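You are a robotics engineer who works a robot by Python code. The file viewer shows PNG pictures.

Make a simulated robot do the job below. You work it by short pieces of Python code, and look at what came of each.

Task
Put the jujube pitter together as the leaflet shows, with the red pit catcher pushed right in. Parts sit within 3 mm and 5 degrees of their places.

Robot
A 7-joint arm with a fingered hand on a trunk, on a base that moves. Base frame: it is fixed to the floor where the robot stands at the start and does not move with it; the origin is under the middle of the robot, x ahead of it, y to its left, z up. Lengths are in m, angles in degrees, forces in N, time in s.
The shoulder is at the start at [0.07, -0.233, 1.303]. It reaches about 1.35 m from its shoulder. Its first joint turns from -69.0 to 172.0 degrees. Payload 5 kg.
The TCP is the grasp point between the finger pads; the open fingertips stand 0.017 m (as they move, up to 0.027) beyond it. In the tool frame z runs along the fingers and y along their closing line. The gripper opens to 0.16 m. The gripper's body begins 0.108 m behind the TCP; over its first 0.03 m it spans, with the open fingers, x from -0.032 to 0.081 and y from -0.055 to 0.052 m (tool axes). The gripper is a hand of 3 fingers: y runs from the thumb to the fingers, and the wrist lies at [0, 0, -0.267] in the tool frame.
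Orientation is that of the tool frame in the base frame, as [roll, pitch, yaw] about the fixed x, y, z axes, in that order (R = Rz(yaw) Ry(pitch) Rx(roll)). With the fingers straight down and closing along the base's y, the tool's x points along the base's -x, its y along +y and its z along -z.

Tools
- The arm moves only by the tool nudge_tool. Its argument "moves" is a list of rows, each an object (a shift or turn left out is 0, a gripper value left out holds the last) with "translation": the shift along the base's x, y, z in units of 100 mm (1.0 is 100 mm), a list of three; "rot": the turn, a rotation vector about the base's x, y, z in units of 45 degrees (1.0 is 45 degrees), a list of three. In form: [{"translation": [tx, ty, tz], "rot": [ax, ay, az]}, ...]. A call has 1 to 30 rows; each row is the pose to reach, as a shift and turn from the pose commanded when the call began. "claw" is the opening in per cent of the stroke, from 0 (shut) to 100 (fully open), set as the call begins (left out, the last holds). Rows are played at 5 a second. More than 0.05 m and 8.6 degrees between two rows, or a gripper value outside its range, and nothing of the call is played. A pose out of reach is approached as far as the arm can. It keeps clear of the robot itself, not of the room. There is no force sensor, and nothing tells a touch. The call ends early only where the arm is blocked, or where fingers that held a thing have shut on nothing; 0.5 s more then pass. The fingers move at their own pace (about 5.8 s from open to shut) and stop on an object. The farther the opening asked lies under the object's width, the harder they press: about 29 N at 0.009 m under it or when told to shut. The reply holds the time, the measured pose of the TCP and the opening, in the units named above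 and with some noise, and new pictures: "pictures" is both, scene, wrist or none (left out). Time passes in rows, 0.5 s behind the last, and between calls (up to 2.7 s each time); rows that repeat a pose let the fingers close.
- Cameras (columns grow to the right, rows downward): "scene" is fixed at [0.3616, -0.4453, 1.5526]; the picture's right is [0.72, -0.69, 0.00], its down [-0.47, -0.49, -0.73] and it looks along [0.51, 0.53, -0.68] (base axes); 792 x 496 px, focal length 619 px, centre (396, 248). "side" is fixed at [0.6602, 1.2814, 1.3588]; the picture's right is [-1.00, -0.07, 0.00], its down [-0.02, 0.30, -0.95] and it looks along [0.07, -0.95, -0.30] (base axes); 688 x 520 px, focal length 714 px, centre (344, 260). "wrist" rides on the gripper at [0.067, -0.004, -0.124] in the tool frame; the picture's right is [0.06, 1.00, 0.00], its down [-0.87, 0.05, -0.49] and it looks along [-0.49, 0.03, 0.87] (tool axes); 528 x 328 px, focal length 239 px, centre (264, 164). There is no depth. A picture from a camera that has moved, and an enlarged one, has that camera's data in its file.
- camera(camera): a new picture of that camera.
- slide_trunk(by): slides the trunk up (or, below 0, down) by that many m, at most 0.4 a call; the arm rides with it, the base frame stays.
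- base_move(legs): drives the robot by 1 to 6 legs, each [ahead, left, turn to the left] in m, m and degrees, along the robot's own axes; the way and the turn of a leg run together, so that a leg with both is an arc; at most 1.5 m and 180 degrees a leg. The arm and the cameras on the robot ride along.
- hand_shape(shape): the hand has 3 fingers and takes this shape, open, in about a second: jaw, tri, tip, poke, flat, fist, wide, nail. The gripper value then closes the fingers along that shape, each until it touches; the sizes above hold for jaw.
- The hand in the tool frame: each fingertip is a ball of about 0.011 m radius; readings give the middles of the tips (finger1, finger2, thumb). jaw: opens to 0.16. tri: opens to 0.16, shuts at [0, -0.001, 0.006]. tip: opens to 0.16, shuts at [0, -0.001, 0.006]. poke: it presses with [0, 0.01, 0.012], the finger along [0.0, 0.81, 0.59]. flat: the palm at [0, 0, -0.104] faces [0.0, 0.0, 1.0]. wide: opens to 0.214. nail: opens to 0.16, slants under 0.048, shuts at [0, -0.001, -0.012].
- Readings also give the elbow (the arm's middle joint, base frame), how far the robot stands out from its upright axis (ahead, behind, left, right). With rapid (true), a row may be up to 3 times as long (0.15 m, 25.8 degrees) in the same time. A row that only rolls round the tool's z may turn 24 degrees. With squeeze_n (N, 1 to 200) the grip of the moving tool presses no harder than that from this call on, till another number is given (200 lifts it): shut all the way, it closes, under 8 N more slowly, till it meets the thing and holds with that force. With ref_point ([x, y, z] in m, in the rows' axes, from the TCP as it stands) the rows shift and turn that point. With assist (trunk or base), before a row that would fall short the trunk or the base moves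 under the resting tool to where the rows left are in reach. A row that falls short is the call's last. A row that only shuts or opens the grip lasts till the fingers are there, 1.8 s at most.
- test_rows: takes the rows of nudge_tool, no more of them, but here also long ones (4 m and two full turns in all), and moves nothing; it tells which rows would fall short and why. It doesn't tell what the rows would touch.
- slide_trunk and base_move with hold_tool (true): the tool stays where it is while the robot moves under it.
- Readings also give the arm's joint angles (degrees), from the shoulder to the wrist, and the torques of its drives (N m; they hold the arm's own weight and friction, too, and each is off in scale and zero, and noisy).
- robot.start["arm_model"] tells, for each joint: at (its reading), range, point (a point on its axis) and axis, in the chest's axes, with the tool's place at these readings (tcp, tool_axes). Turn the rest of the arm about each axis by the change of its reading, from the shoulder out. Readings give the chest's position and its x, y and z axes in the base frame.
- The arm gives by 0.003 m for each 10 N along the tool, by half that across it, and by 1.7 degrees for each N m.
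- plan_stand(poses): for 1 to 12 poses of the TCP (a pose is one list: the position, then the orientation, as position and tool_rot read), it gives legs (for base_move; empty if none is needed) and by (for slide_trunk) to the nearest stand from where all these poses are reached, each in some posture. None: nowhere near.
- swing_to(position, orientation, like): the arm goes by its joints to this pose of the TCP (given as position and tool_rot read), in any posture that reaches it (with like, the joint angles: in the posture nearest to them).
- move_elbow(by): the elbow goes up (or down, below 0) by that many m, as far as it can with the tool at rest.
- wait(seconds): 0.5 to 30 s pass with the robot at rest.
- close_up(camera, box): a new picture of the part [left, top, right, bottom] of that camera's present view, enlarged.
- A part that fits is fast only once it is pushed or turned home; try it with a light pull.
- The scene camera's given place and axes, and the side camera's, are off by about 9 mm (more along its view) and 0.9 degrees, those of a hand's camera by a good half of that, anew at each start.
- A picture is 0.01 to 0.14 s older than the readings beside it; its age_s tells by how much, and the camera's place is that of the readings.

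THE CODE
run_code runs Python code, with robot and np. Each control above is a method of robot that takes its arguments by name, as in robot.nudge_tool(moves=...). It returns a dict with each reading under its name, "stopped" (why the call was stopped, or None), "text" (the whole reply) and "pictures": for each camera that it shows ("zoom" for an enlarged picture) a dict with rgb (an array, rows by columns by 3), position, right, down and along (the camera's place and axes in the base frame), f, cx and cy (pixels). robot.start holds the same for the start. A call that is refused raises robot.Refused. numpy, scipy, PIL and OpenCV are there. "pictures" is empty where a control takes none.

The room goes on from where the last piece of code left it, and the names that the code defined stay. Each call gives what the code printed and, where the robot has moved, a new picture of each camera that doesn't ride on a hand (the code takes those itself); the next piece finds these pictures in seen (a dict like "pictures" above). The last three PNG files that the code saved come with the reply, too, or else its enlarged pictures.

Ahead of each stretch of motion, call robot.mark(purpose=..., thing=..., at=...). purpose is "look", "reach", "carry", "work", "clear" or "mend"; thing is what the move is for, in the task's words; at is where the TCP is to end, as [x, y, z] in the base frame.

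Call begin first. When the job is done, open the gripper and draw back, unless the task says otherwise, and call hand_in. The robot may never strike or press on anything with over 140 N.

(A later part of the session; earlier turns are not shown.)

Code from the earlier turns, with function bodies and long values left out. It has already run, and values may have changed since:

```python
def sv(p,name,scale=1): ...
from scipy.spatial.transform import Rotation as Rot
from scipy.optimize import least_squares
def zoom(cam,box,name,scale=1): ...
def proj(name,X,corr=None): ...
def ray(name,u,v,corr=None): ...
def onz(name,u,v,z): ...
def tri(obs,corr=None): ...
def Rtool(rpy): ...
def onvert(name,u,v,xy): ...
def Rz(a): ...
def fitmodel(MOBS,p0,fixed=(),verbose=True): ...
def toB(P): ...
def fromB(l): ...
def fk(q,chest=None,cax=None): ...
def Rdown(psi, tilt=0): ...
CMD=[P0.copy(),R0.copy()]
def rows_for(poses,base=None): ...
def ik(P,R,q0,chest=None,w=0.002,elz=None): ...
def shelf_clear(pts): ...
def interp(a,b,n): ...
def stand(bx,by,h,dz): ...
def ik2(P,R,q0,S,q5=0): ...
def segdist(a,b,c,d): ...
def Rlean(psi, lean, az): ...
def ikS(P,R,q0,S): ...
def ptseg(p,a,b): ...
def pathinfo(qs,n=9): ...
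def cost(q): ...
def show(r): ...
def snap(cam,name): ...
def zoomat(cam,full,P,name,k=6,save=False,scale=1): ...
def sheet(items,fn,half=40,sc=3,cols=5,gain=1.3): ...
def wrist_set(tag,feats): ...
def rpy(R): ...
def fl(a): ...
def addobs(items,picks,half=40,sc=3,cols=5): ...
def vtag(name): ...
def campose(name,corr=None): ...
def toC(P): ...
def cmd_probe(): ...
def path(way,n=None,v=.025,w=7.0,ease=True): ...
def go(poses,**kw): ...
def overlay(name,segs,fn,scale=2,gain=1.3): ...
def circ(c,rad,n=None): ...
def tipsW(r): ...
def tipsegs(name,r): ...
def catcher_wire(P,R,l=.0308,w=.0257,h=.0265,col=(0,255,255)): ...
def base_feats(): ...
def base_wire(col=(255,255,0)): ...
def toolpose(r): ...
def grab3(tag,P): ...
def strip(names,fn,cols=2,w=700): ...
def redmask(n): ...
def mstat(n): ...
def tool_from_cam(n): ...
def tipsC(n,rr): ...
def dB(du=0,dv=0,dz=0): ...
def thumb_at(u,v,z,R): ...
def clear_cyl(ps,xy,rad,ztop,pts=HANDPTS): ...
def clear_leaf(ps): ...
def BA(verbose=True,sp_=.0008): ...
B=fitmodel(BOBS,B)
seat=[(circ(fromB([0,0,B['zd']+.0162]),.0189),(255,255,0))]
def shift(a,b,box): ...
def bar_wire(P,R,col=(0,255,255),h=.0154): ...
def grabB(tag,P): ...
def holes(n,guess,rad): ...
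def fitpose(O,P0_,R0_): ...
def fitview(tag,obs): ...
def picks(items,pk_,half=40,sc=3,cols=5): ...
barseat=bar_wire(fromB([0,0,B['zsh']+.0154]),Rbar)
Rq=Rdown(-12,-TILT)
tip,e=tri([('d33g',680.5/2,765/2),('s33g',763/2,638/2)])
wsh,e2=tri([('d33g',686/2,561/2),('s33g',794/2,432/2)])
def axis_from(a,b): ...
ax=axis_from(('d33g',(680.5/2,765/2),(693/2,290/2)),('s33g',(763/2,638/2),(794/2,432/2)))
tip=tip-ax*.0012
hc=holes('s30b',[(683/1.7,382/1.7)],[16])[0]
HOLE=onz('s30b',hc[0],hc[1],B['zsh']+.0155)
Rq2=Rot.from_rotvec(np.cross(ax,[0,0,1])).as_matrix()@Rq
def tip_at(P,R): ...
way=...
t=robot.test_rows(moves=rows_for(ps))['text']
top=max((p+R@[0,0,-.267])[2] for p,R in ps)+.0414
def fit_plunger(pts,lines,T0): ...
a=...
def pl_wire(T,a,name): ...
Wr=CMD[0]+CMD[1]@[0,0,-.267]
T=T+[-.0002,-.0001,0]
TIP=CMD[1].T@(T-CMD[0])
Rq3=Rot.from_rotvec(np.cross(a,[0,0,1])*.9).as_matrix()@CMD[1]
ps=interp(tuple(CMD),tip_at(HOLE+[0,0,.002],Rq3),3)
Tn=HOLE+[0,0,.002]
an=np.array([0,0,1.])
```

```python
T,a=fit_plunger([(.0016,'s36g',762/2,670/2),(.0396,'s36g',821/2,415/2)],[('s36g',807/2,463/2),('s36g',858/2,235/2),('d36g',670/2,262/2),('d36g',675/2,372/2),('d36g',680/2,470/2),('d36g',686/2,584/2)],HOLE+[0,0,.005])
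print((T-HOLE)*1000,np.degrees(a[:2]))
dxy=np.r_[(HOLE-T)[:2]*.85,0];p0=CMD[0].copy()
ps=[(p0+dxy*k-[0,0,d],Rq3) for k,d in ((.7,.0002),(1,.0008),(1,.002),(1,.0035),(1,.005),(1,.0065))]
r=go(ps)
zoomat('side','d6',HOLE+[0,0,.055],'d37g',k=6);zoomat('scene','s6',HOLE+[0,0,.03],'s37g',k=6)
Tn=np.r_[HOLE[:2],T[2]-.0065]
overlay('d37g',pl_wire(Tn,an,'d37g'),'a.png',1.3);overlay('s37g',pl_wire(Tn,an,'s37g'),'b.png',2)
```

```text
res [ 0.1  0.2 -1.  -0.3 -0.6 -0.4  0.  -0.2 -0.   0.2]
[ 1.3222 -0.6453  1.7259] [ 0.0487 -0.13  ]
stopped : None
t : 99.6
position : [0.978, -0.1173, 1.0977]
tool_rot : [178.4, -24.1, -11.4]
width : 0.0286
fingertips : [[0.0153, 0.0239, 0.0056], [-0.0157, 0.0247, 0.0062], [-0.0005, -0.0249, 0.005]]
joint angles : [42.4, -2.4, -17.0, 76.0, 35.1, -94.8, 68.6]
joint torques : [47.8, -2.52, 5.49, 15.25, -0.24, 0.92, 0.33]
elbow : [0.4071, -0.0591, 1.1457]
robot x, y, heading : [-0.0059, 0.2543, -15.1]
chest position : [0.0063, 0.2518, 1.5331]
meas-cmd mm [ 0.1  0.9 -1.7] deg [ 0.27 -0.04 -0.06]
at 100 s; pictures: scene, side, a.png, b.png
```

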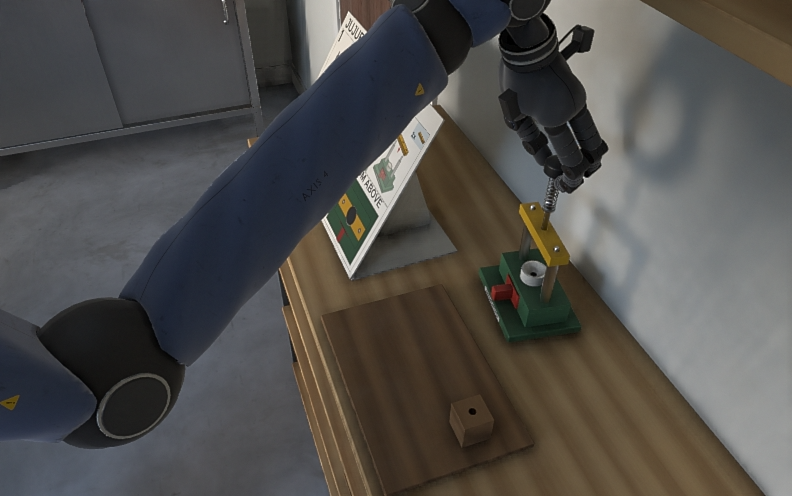

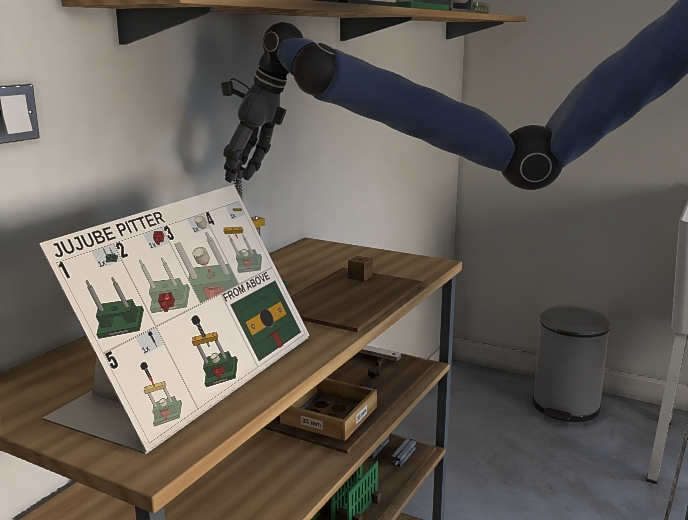

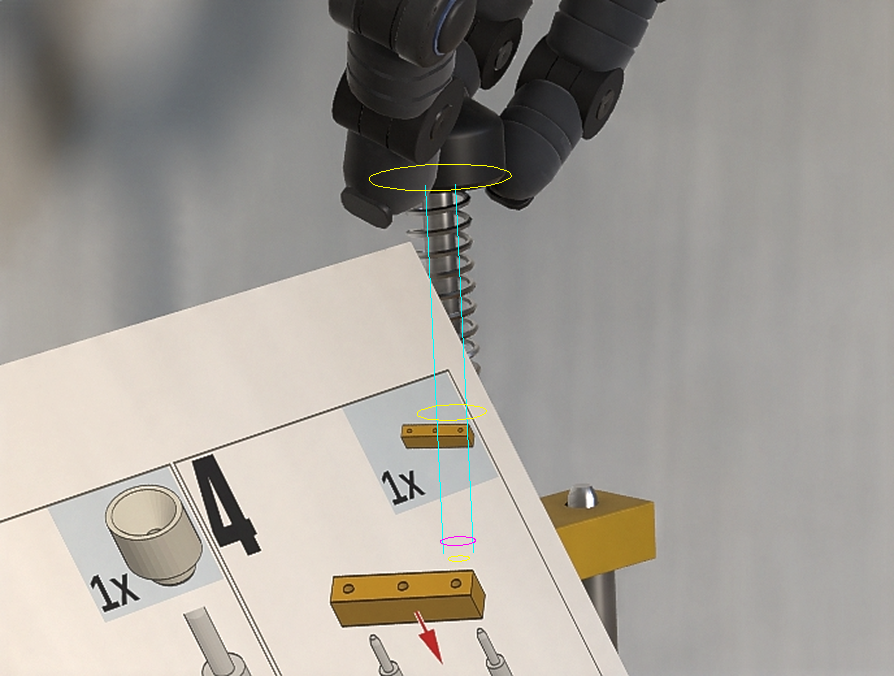

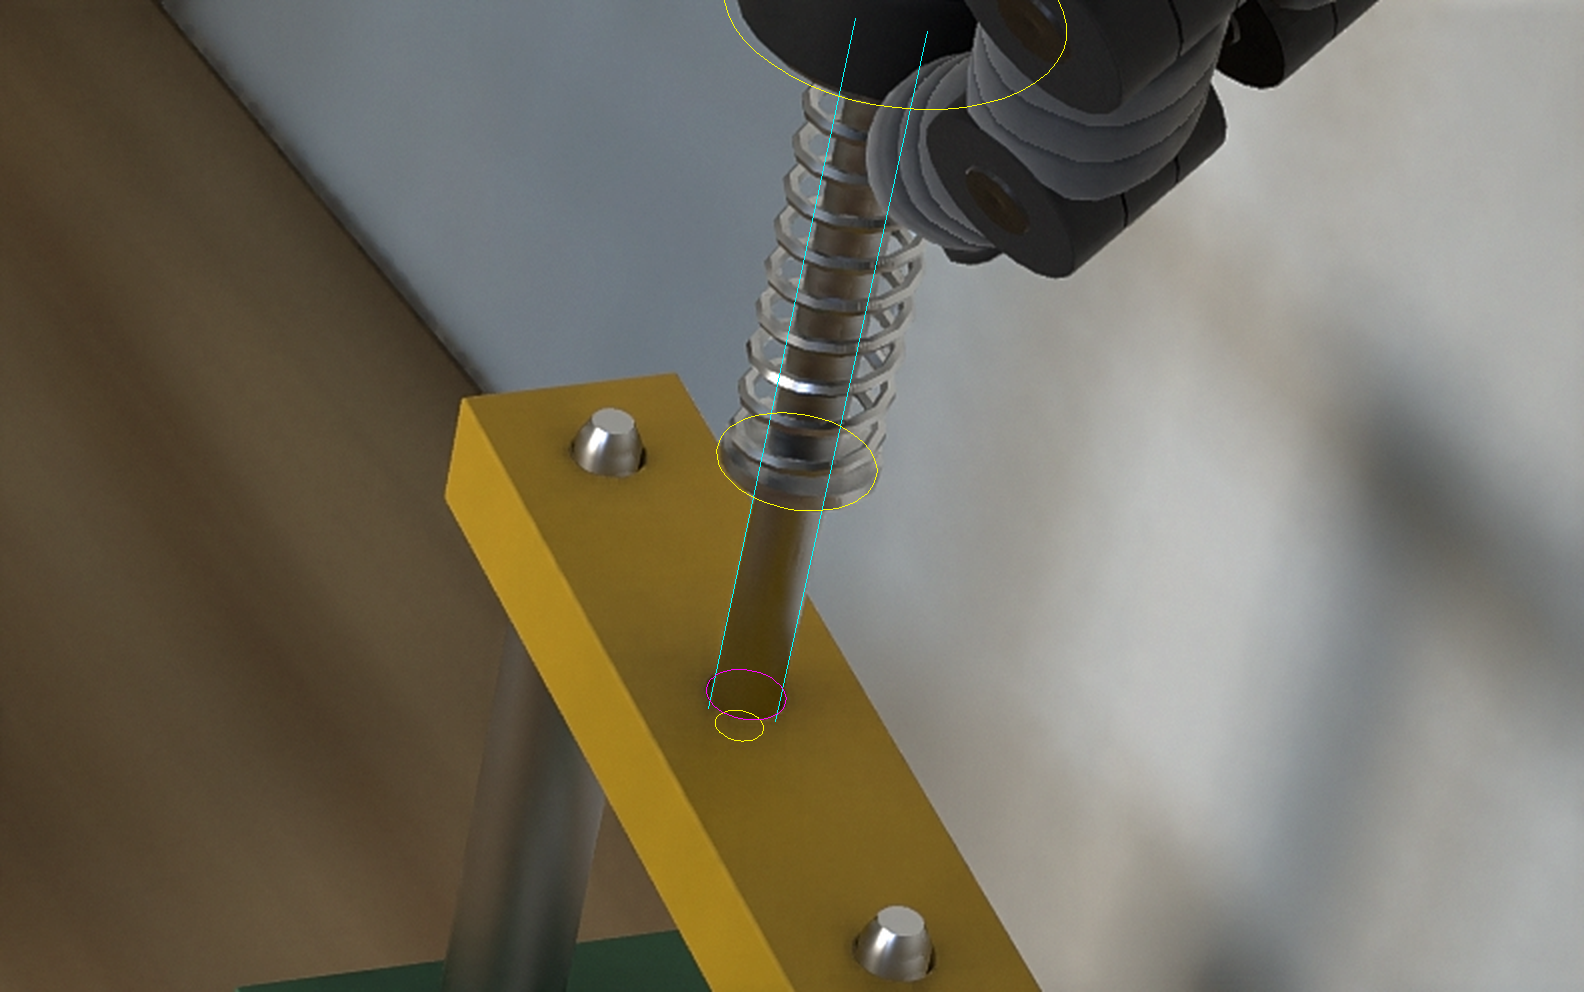

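```python
p0=CMD[0].copy()
ps=[(p0-[0,0,d],Rq3) for d in (.002,.006,.011,.017,.023,.028,.032,.034,.035)]
robot.mark(purpose='carry',thing='plunger',at=fl(ps[-1][0]))
r=go(ps)
zoomat('side','d6',HOLE+[0,0,.055],'d38g',k=6);zoomat('scene','s6',HOLE+[0,0,.015],'s38g',k=6)
Tn=HOLE-[0,0,.0396]
overlay('d38g',pl_wire(Tn,an,'d38g'),'a.png',1.3);overlay('s38g',pl_wire(Tn,an,'s38g'),'b.png',2)
```

```text
stopped : None
t : 101.8
position : [0.9794, -0.1183, 1.0635]
tool_rot : [178.4, -24.1, -11.4]
width : 0.0286
fingertips : [[0.0144, 0.0234, 0.0057], [-0.0157, 0.0247, 0.0062], [-0.0005, -0.0249, 0.005]]
joint angles : [40.7, -3.6, -15.5, 74.4, 34.7, -91.4, 67.7]
joint torques : [46.39, -4.29, 3.78, 14.89, -0.28, 1.02, 0.11]
elbow : [0.396, -0.0439, 1.1356]
robot x, y, heading : [-0.0059, 0.2543, -15.1]
chest position : [0.0061, 0.252, 1.5332]
meas-cmd mm [ 1.5 -0.1 -0.9] deg [ 0.27 -0.04 -0.06]
at 102 s; pictures: scene, side, a.png, b.png
```

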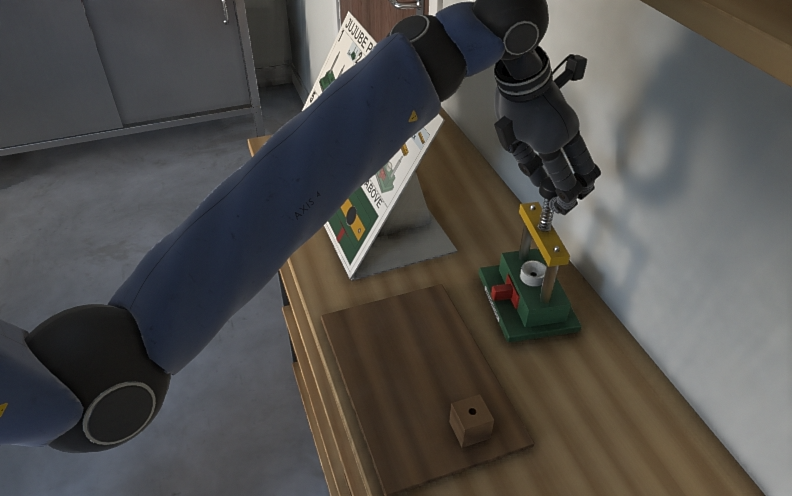

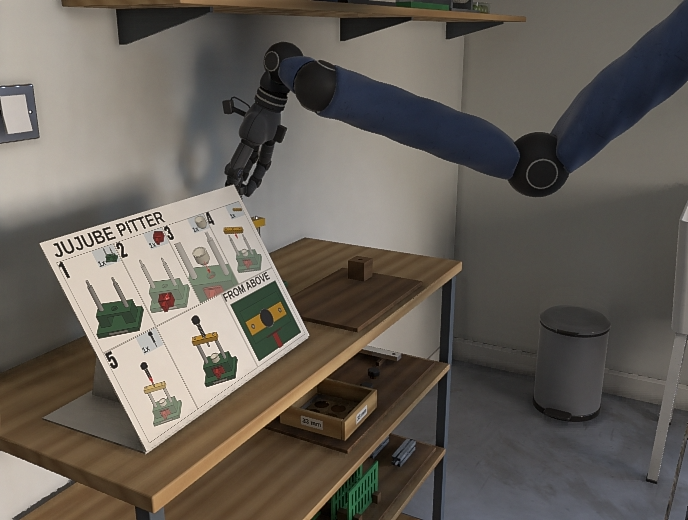

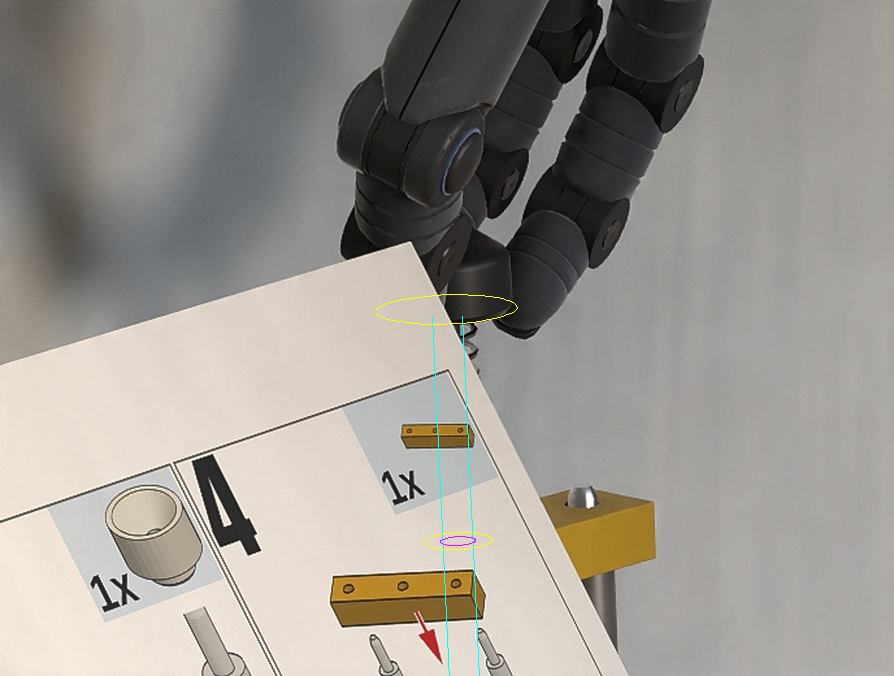

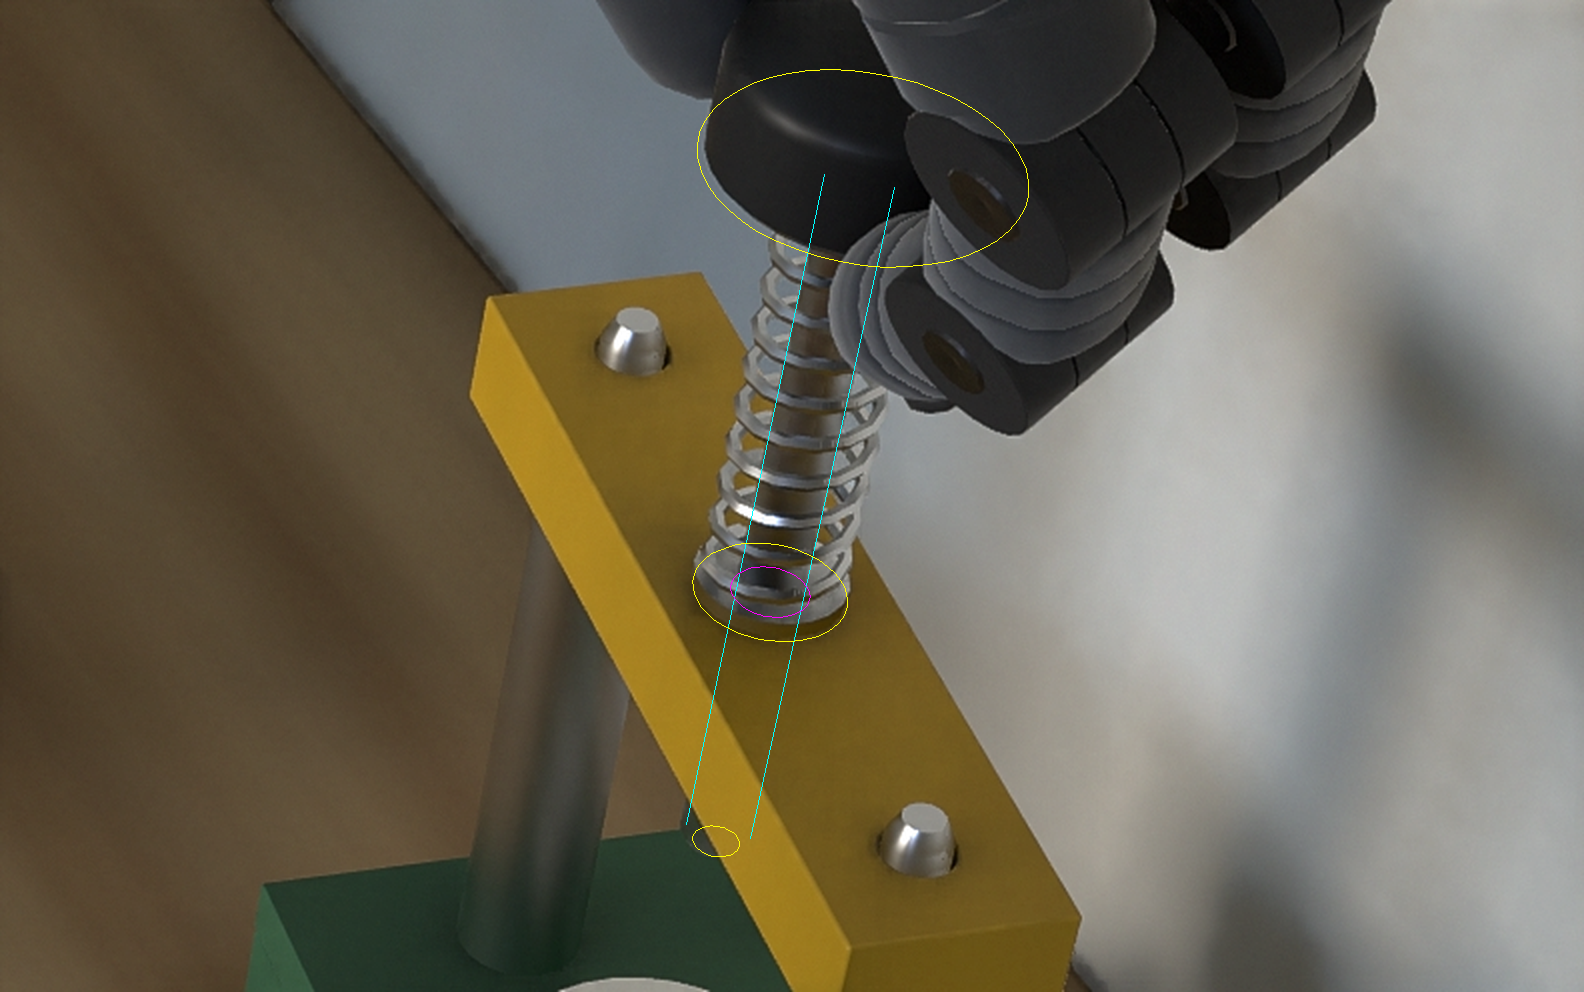

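```python
p0=CMD[0].copy()
ps=[tuple(CMD)]*4+path([(p0+[-.012,.002,.014],Rq3),(p0+[-.06,.011,.022],Rq3),(p0+[-.20,.02,.02],Rq3)],n=14)
print(robot.test_rows(moves=rows_for(ps))['text'],clear_leaf(ps))
robot.mark(purpose='clear',thing='plunger',at=fl(ps[-1][0]))
r=go(ps,claw=48)
zoomat('scene','s6',fromB([0,0,.965]),'s39a',k=2.6,save=True,scale=2)
zoomat('scene','s6',HOLE+[0,0,.03],'s39g',k=5);overlay('s39g',pl_wire(fromB([0,0,HOLE[2]-.0396]),an,'s39g')+barseat,'b.png',1.8)
zoomat('scene','s6',fromB([-.02,0,.885]),'s39c',k=6);overlay('s39c',catcher_wire(fromB([-.0015,0,B['zp']]),Rz(B['yaw']))+base_wire()[:2]+seat,'c.png',1.8,1.5)
```

```text
every row is in reach
fingertips at the last pose, as now bent (base frame): [[0.789, -0.123, 1.085], [0.762, -0.12, 1.073], [0.785, -0.074, 1.079]] 0.07902142478339376
stopped : None
t : 106.8
position : [0.7769, -0.0968, 1.0853]
tool_rot : [178.4, -24.1, -11.4]
width : 0.0759
fingertips : [[0.0151, 0.0481, 0.0054], [-0.0144, 0.0494, 0.0064], [0.0002, -0.0496, 0.0054]]
joint angles : [27.5, 11.5, -27.9, 106.8, 39.3, -108.2, 76.6]
joint torques : [34.99, 3.03, 8.96, 10.52, -0.17, 0.79, 0.32]
elbow : [0.254, -0.1514, 1.0584]
robot x, y, heading : [-0.0059, 0.2543, -15.1]
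chest position : [0.0039, 0.251, 1.5328]
meas-cmd mm [-1.   1.4  0.9] deg [ 0.27 -0.04 -0.06]
at 107 s; pictures: scene, side, s39a.png, b.png, c.png
```

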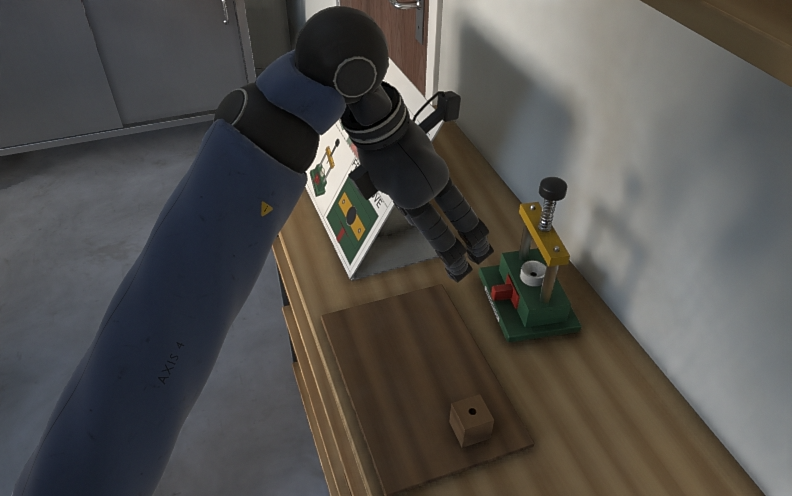

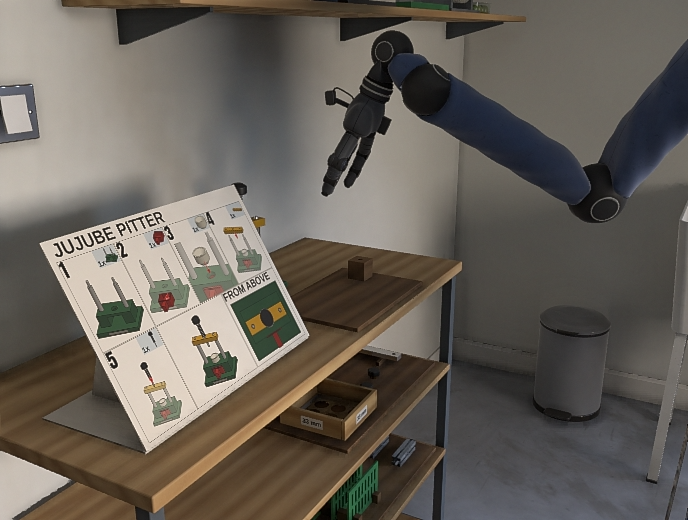

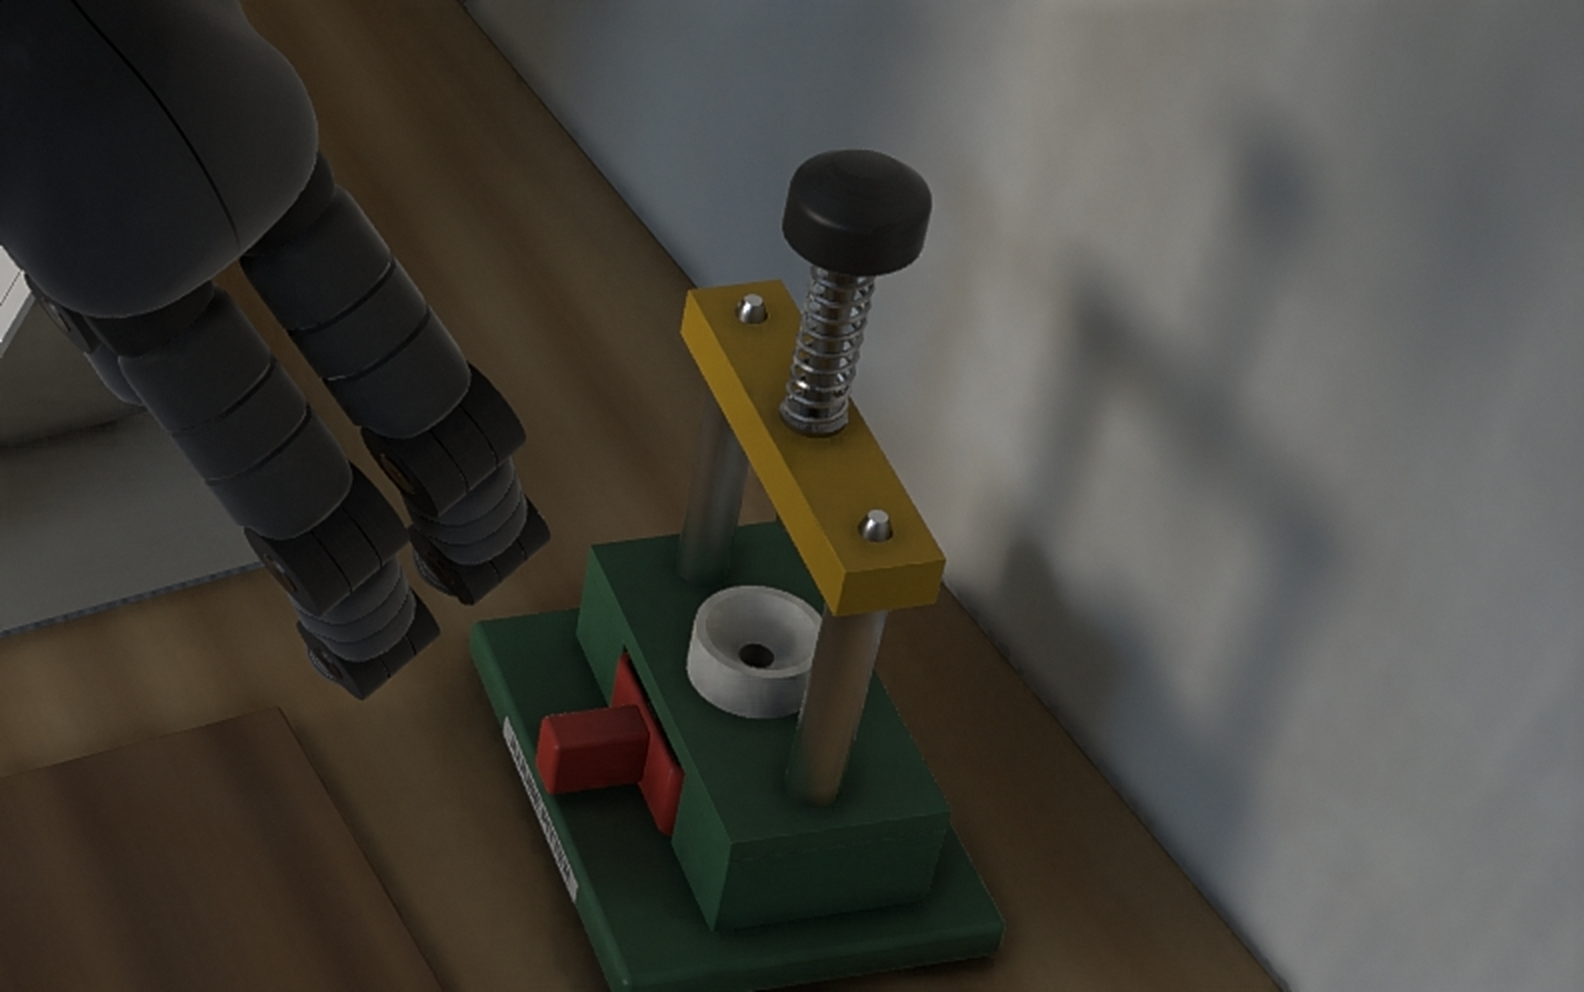

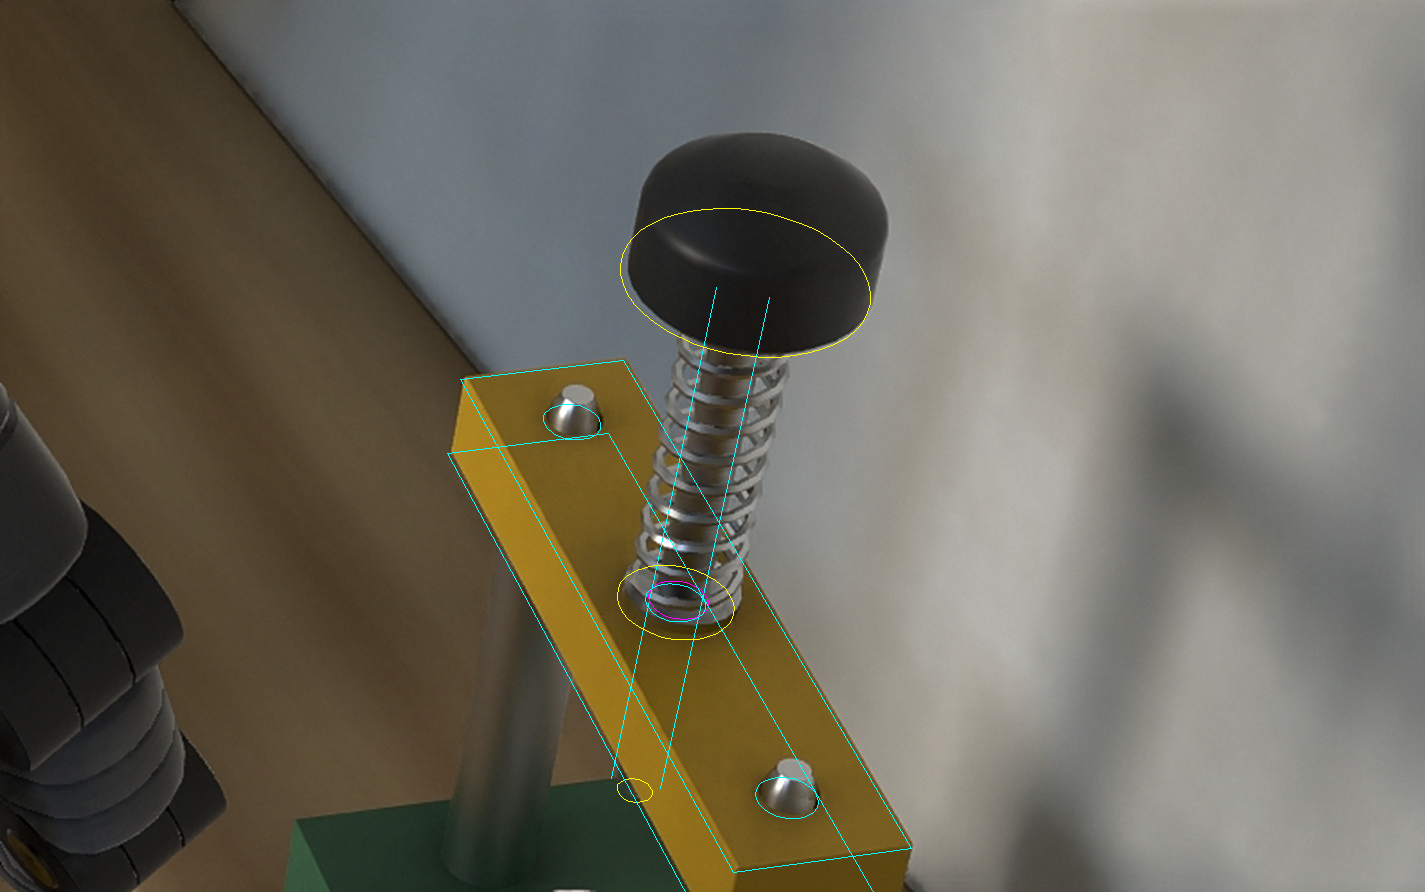

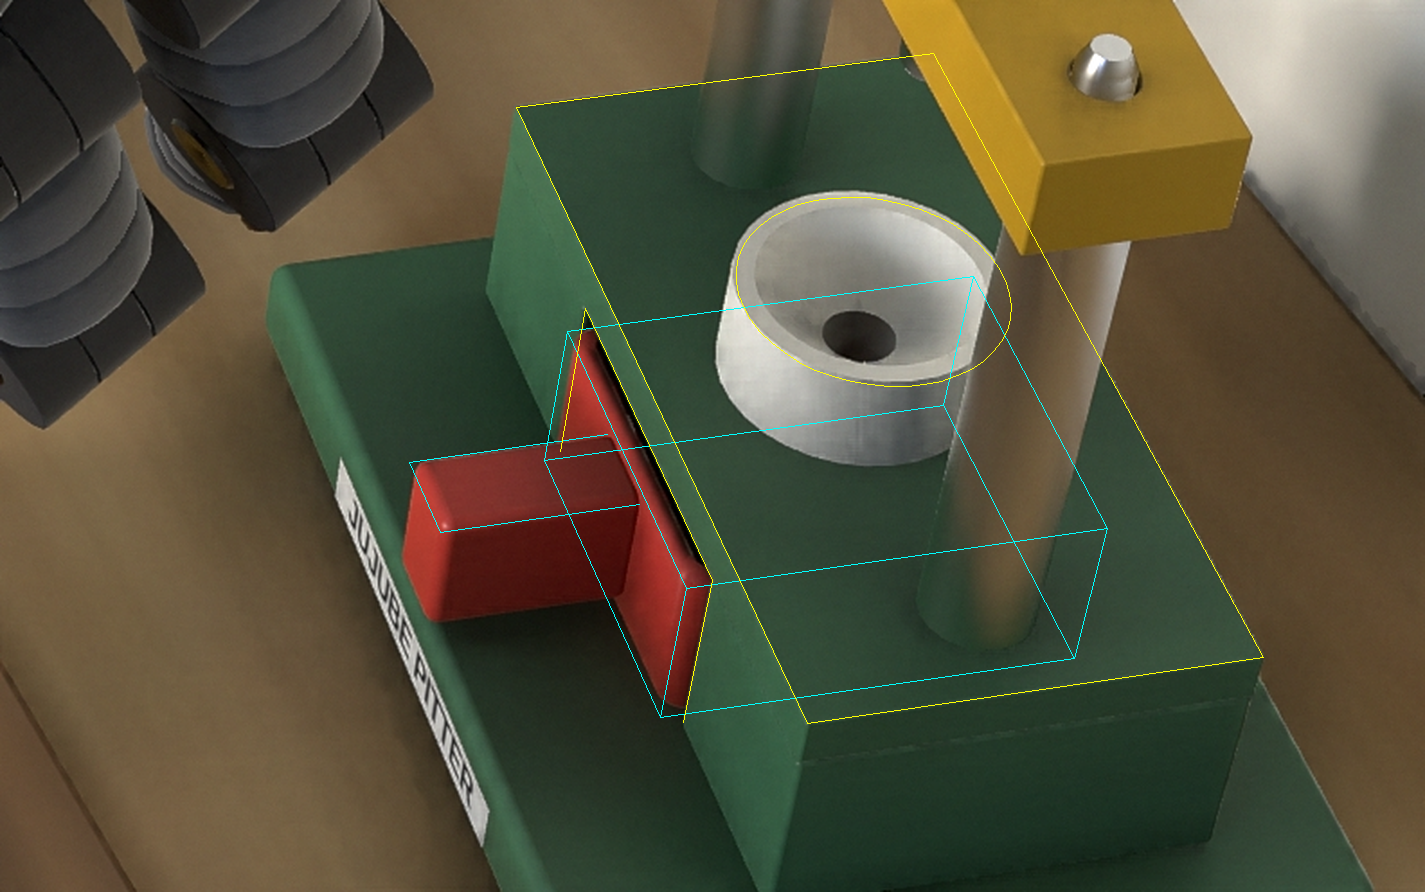

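Request:
hand_in()

```text
Handed in.
```

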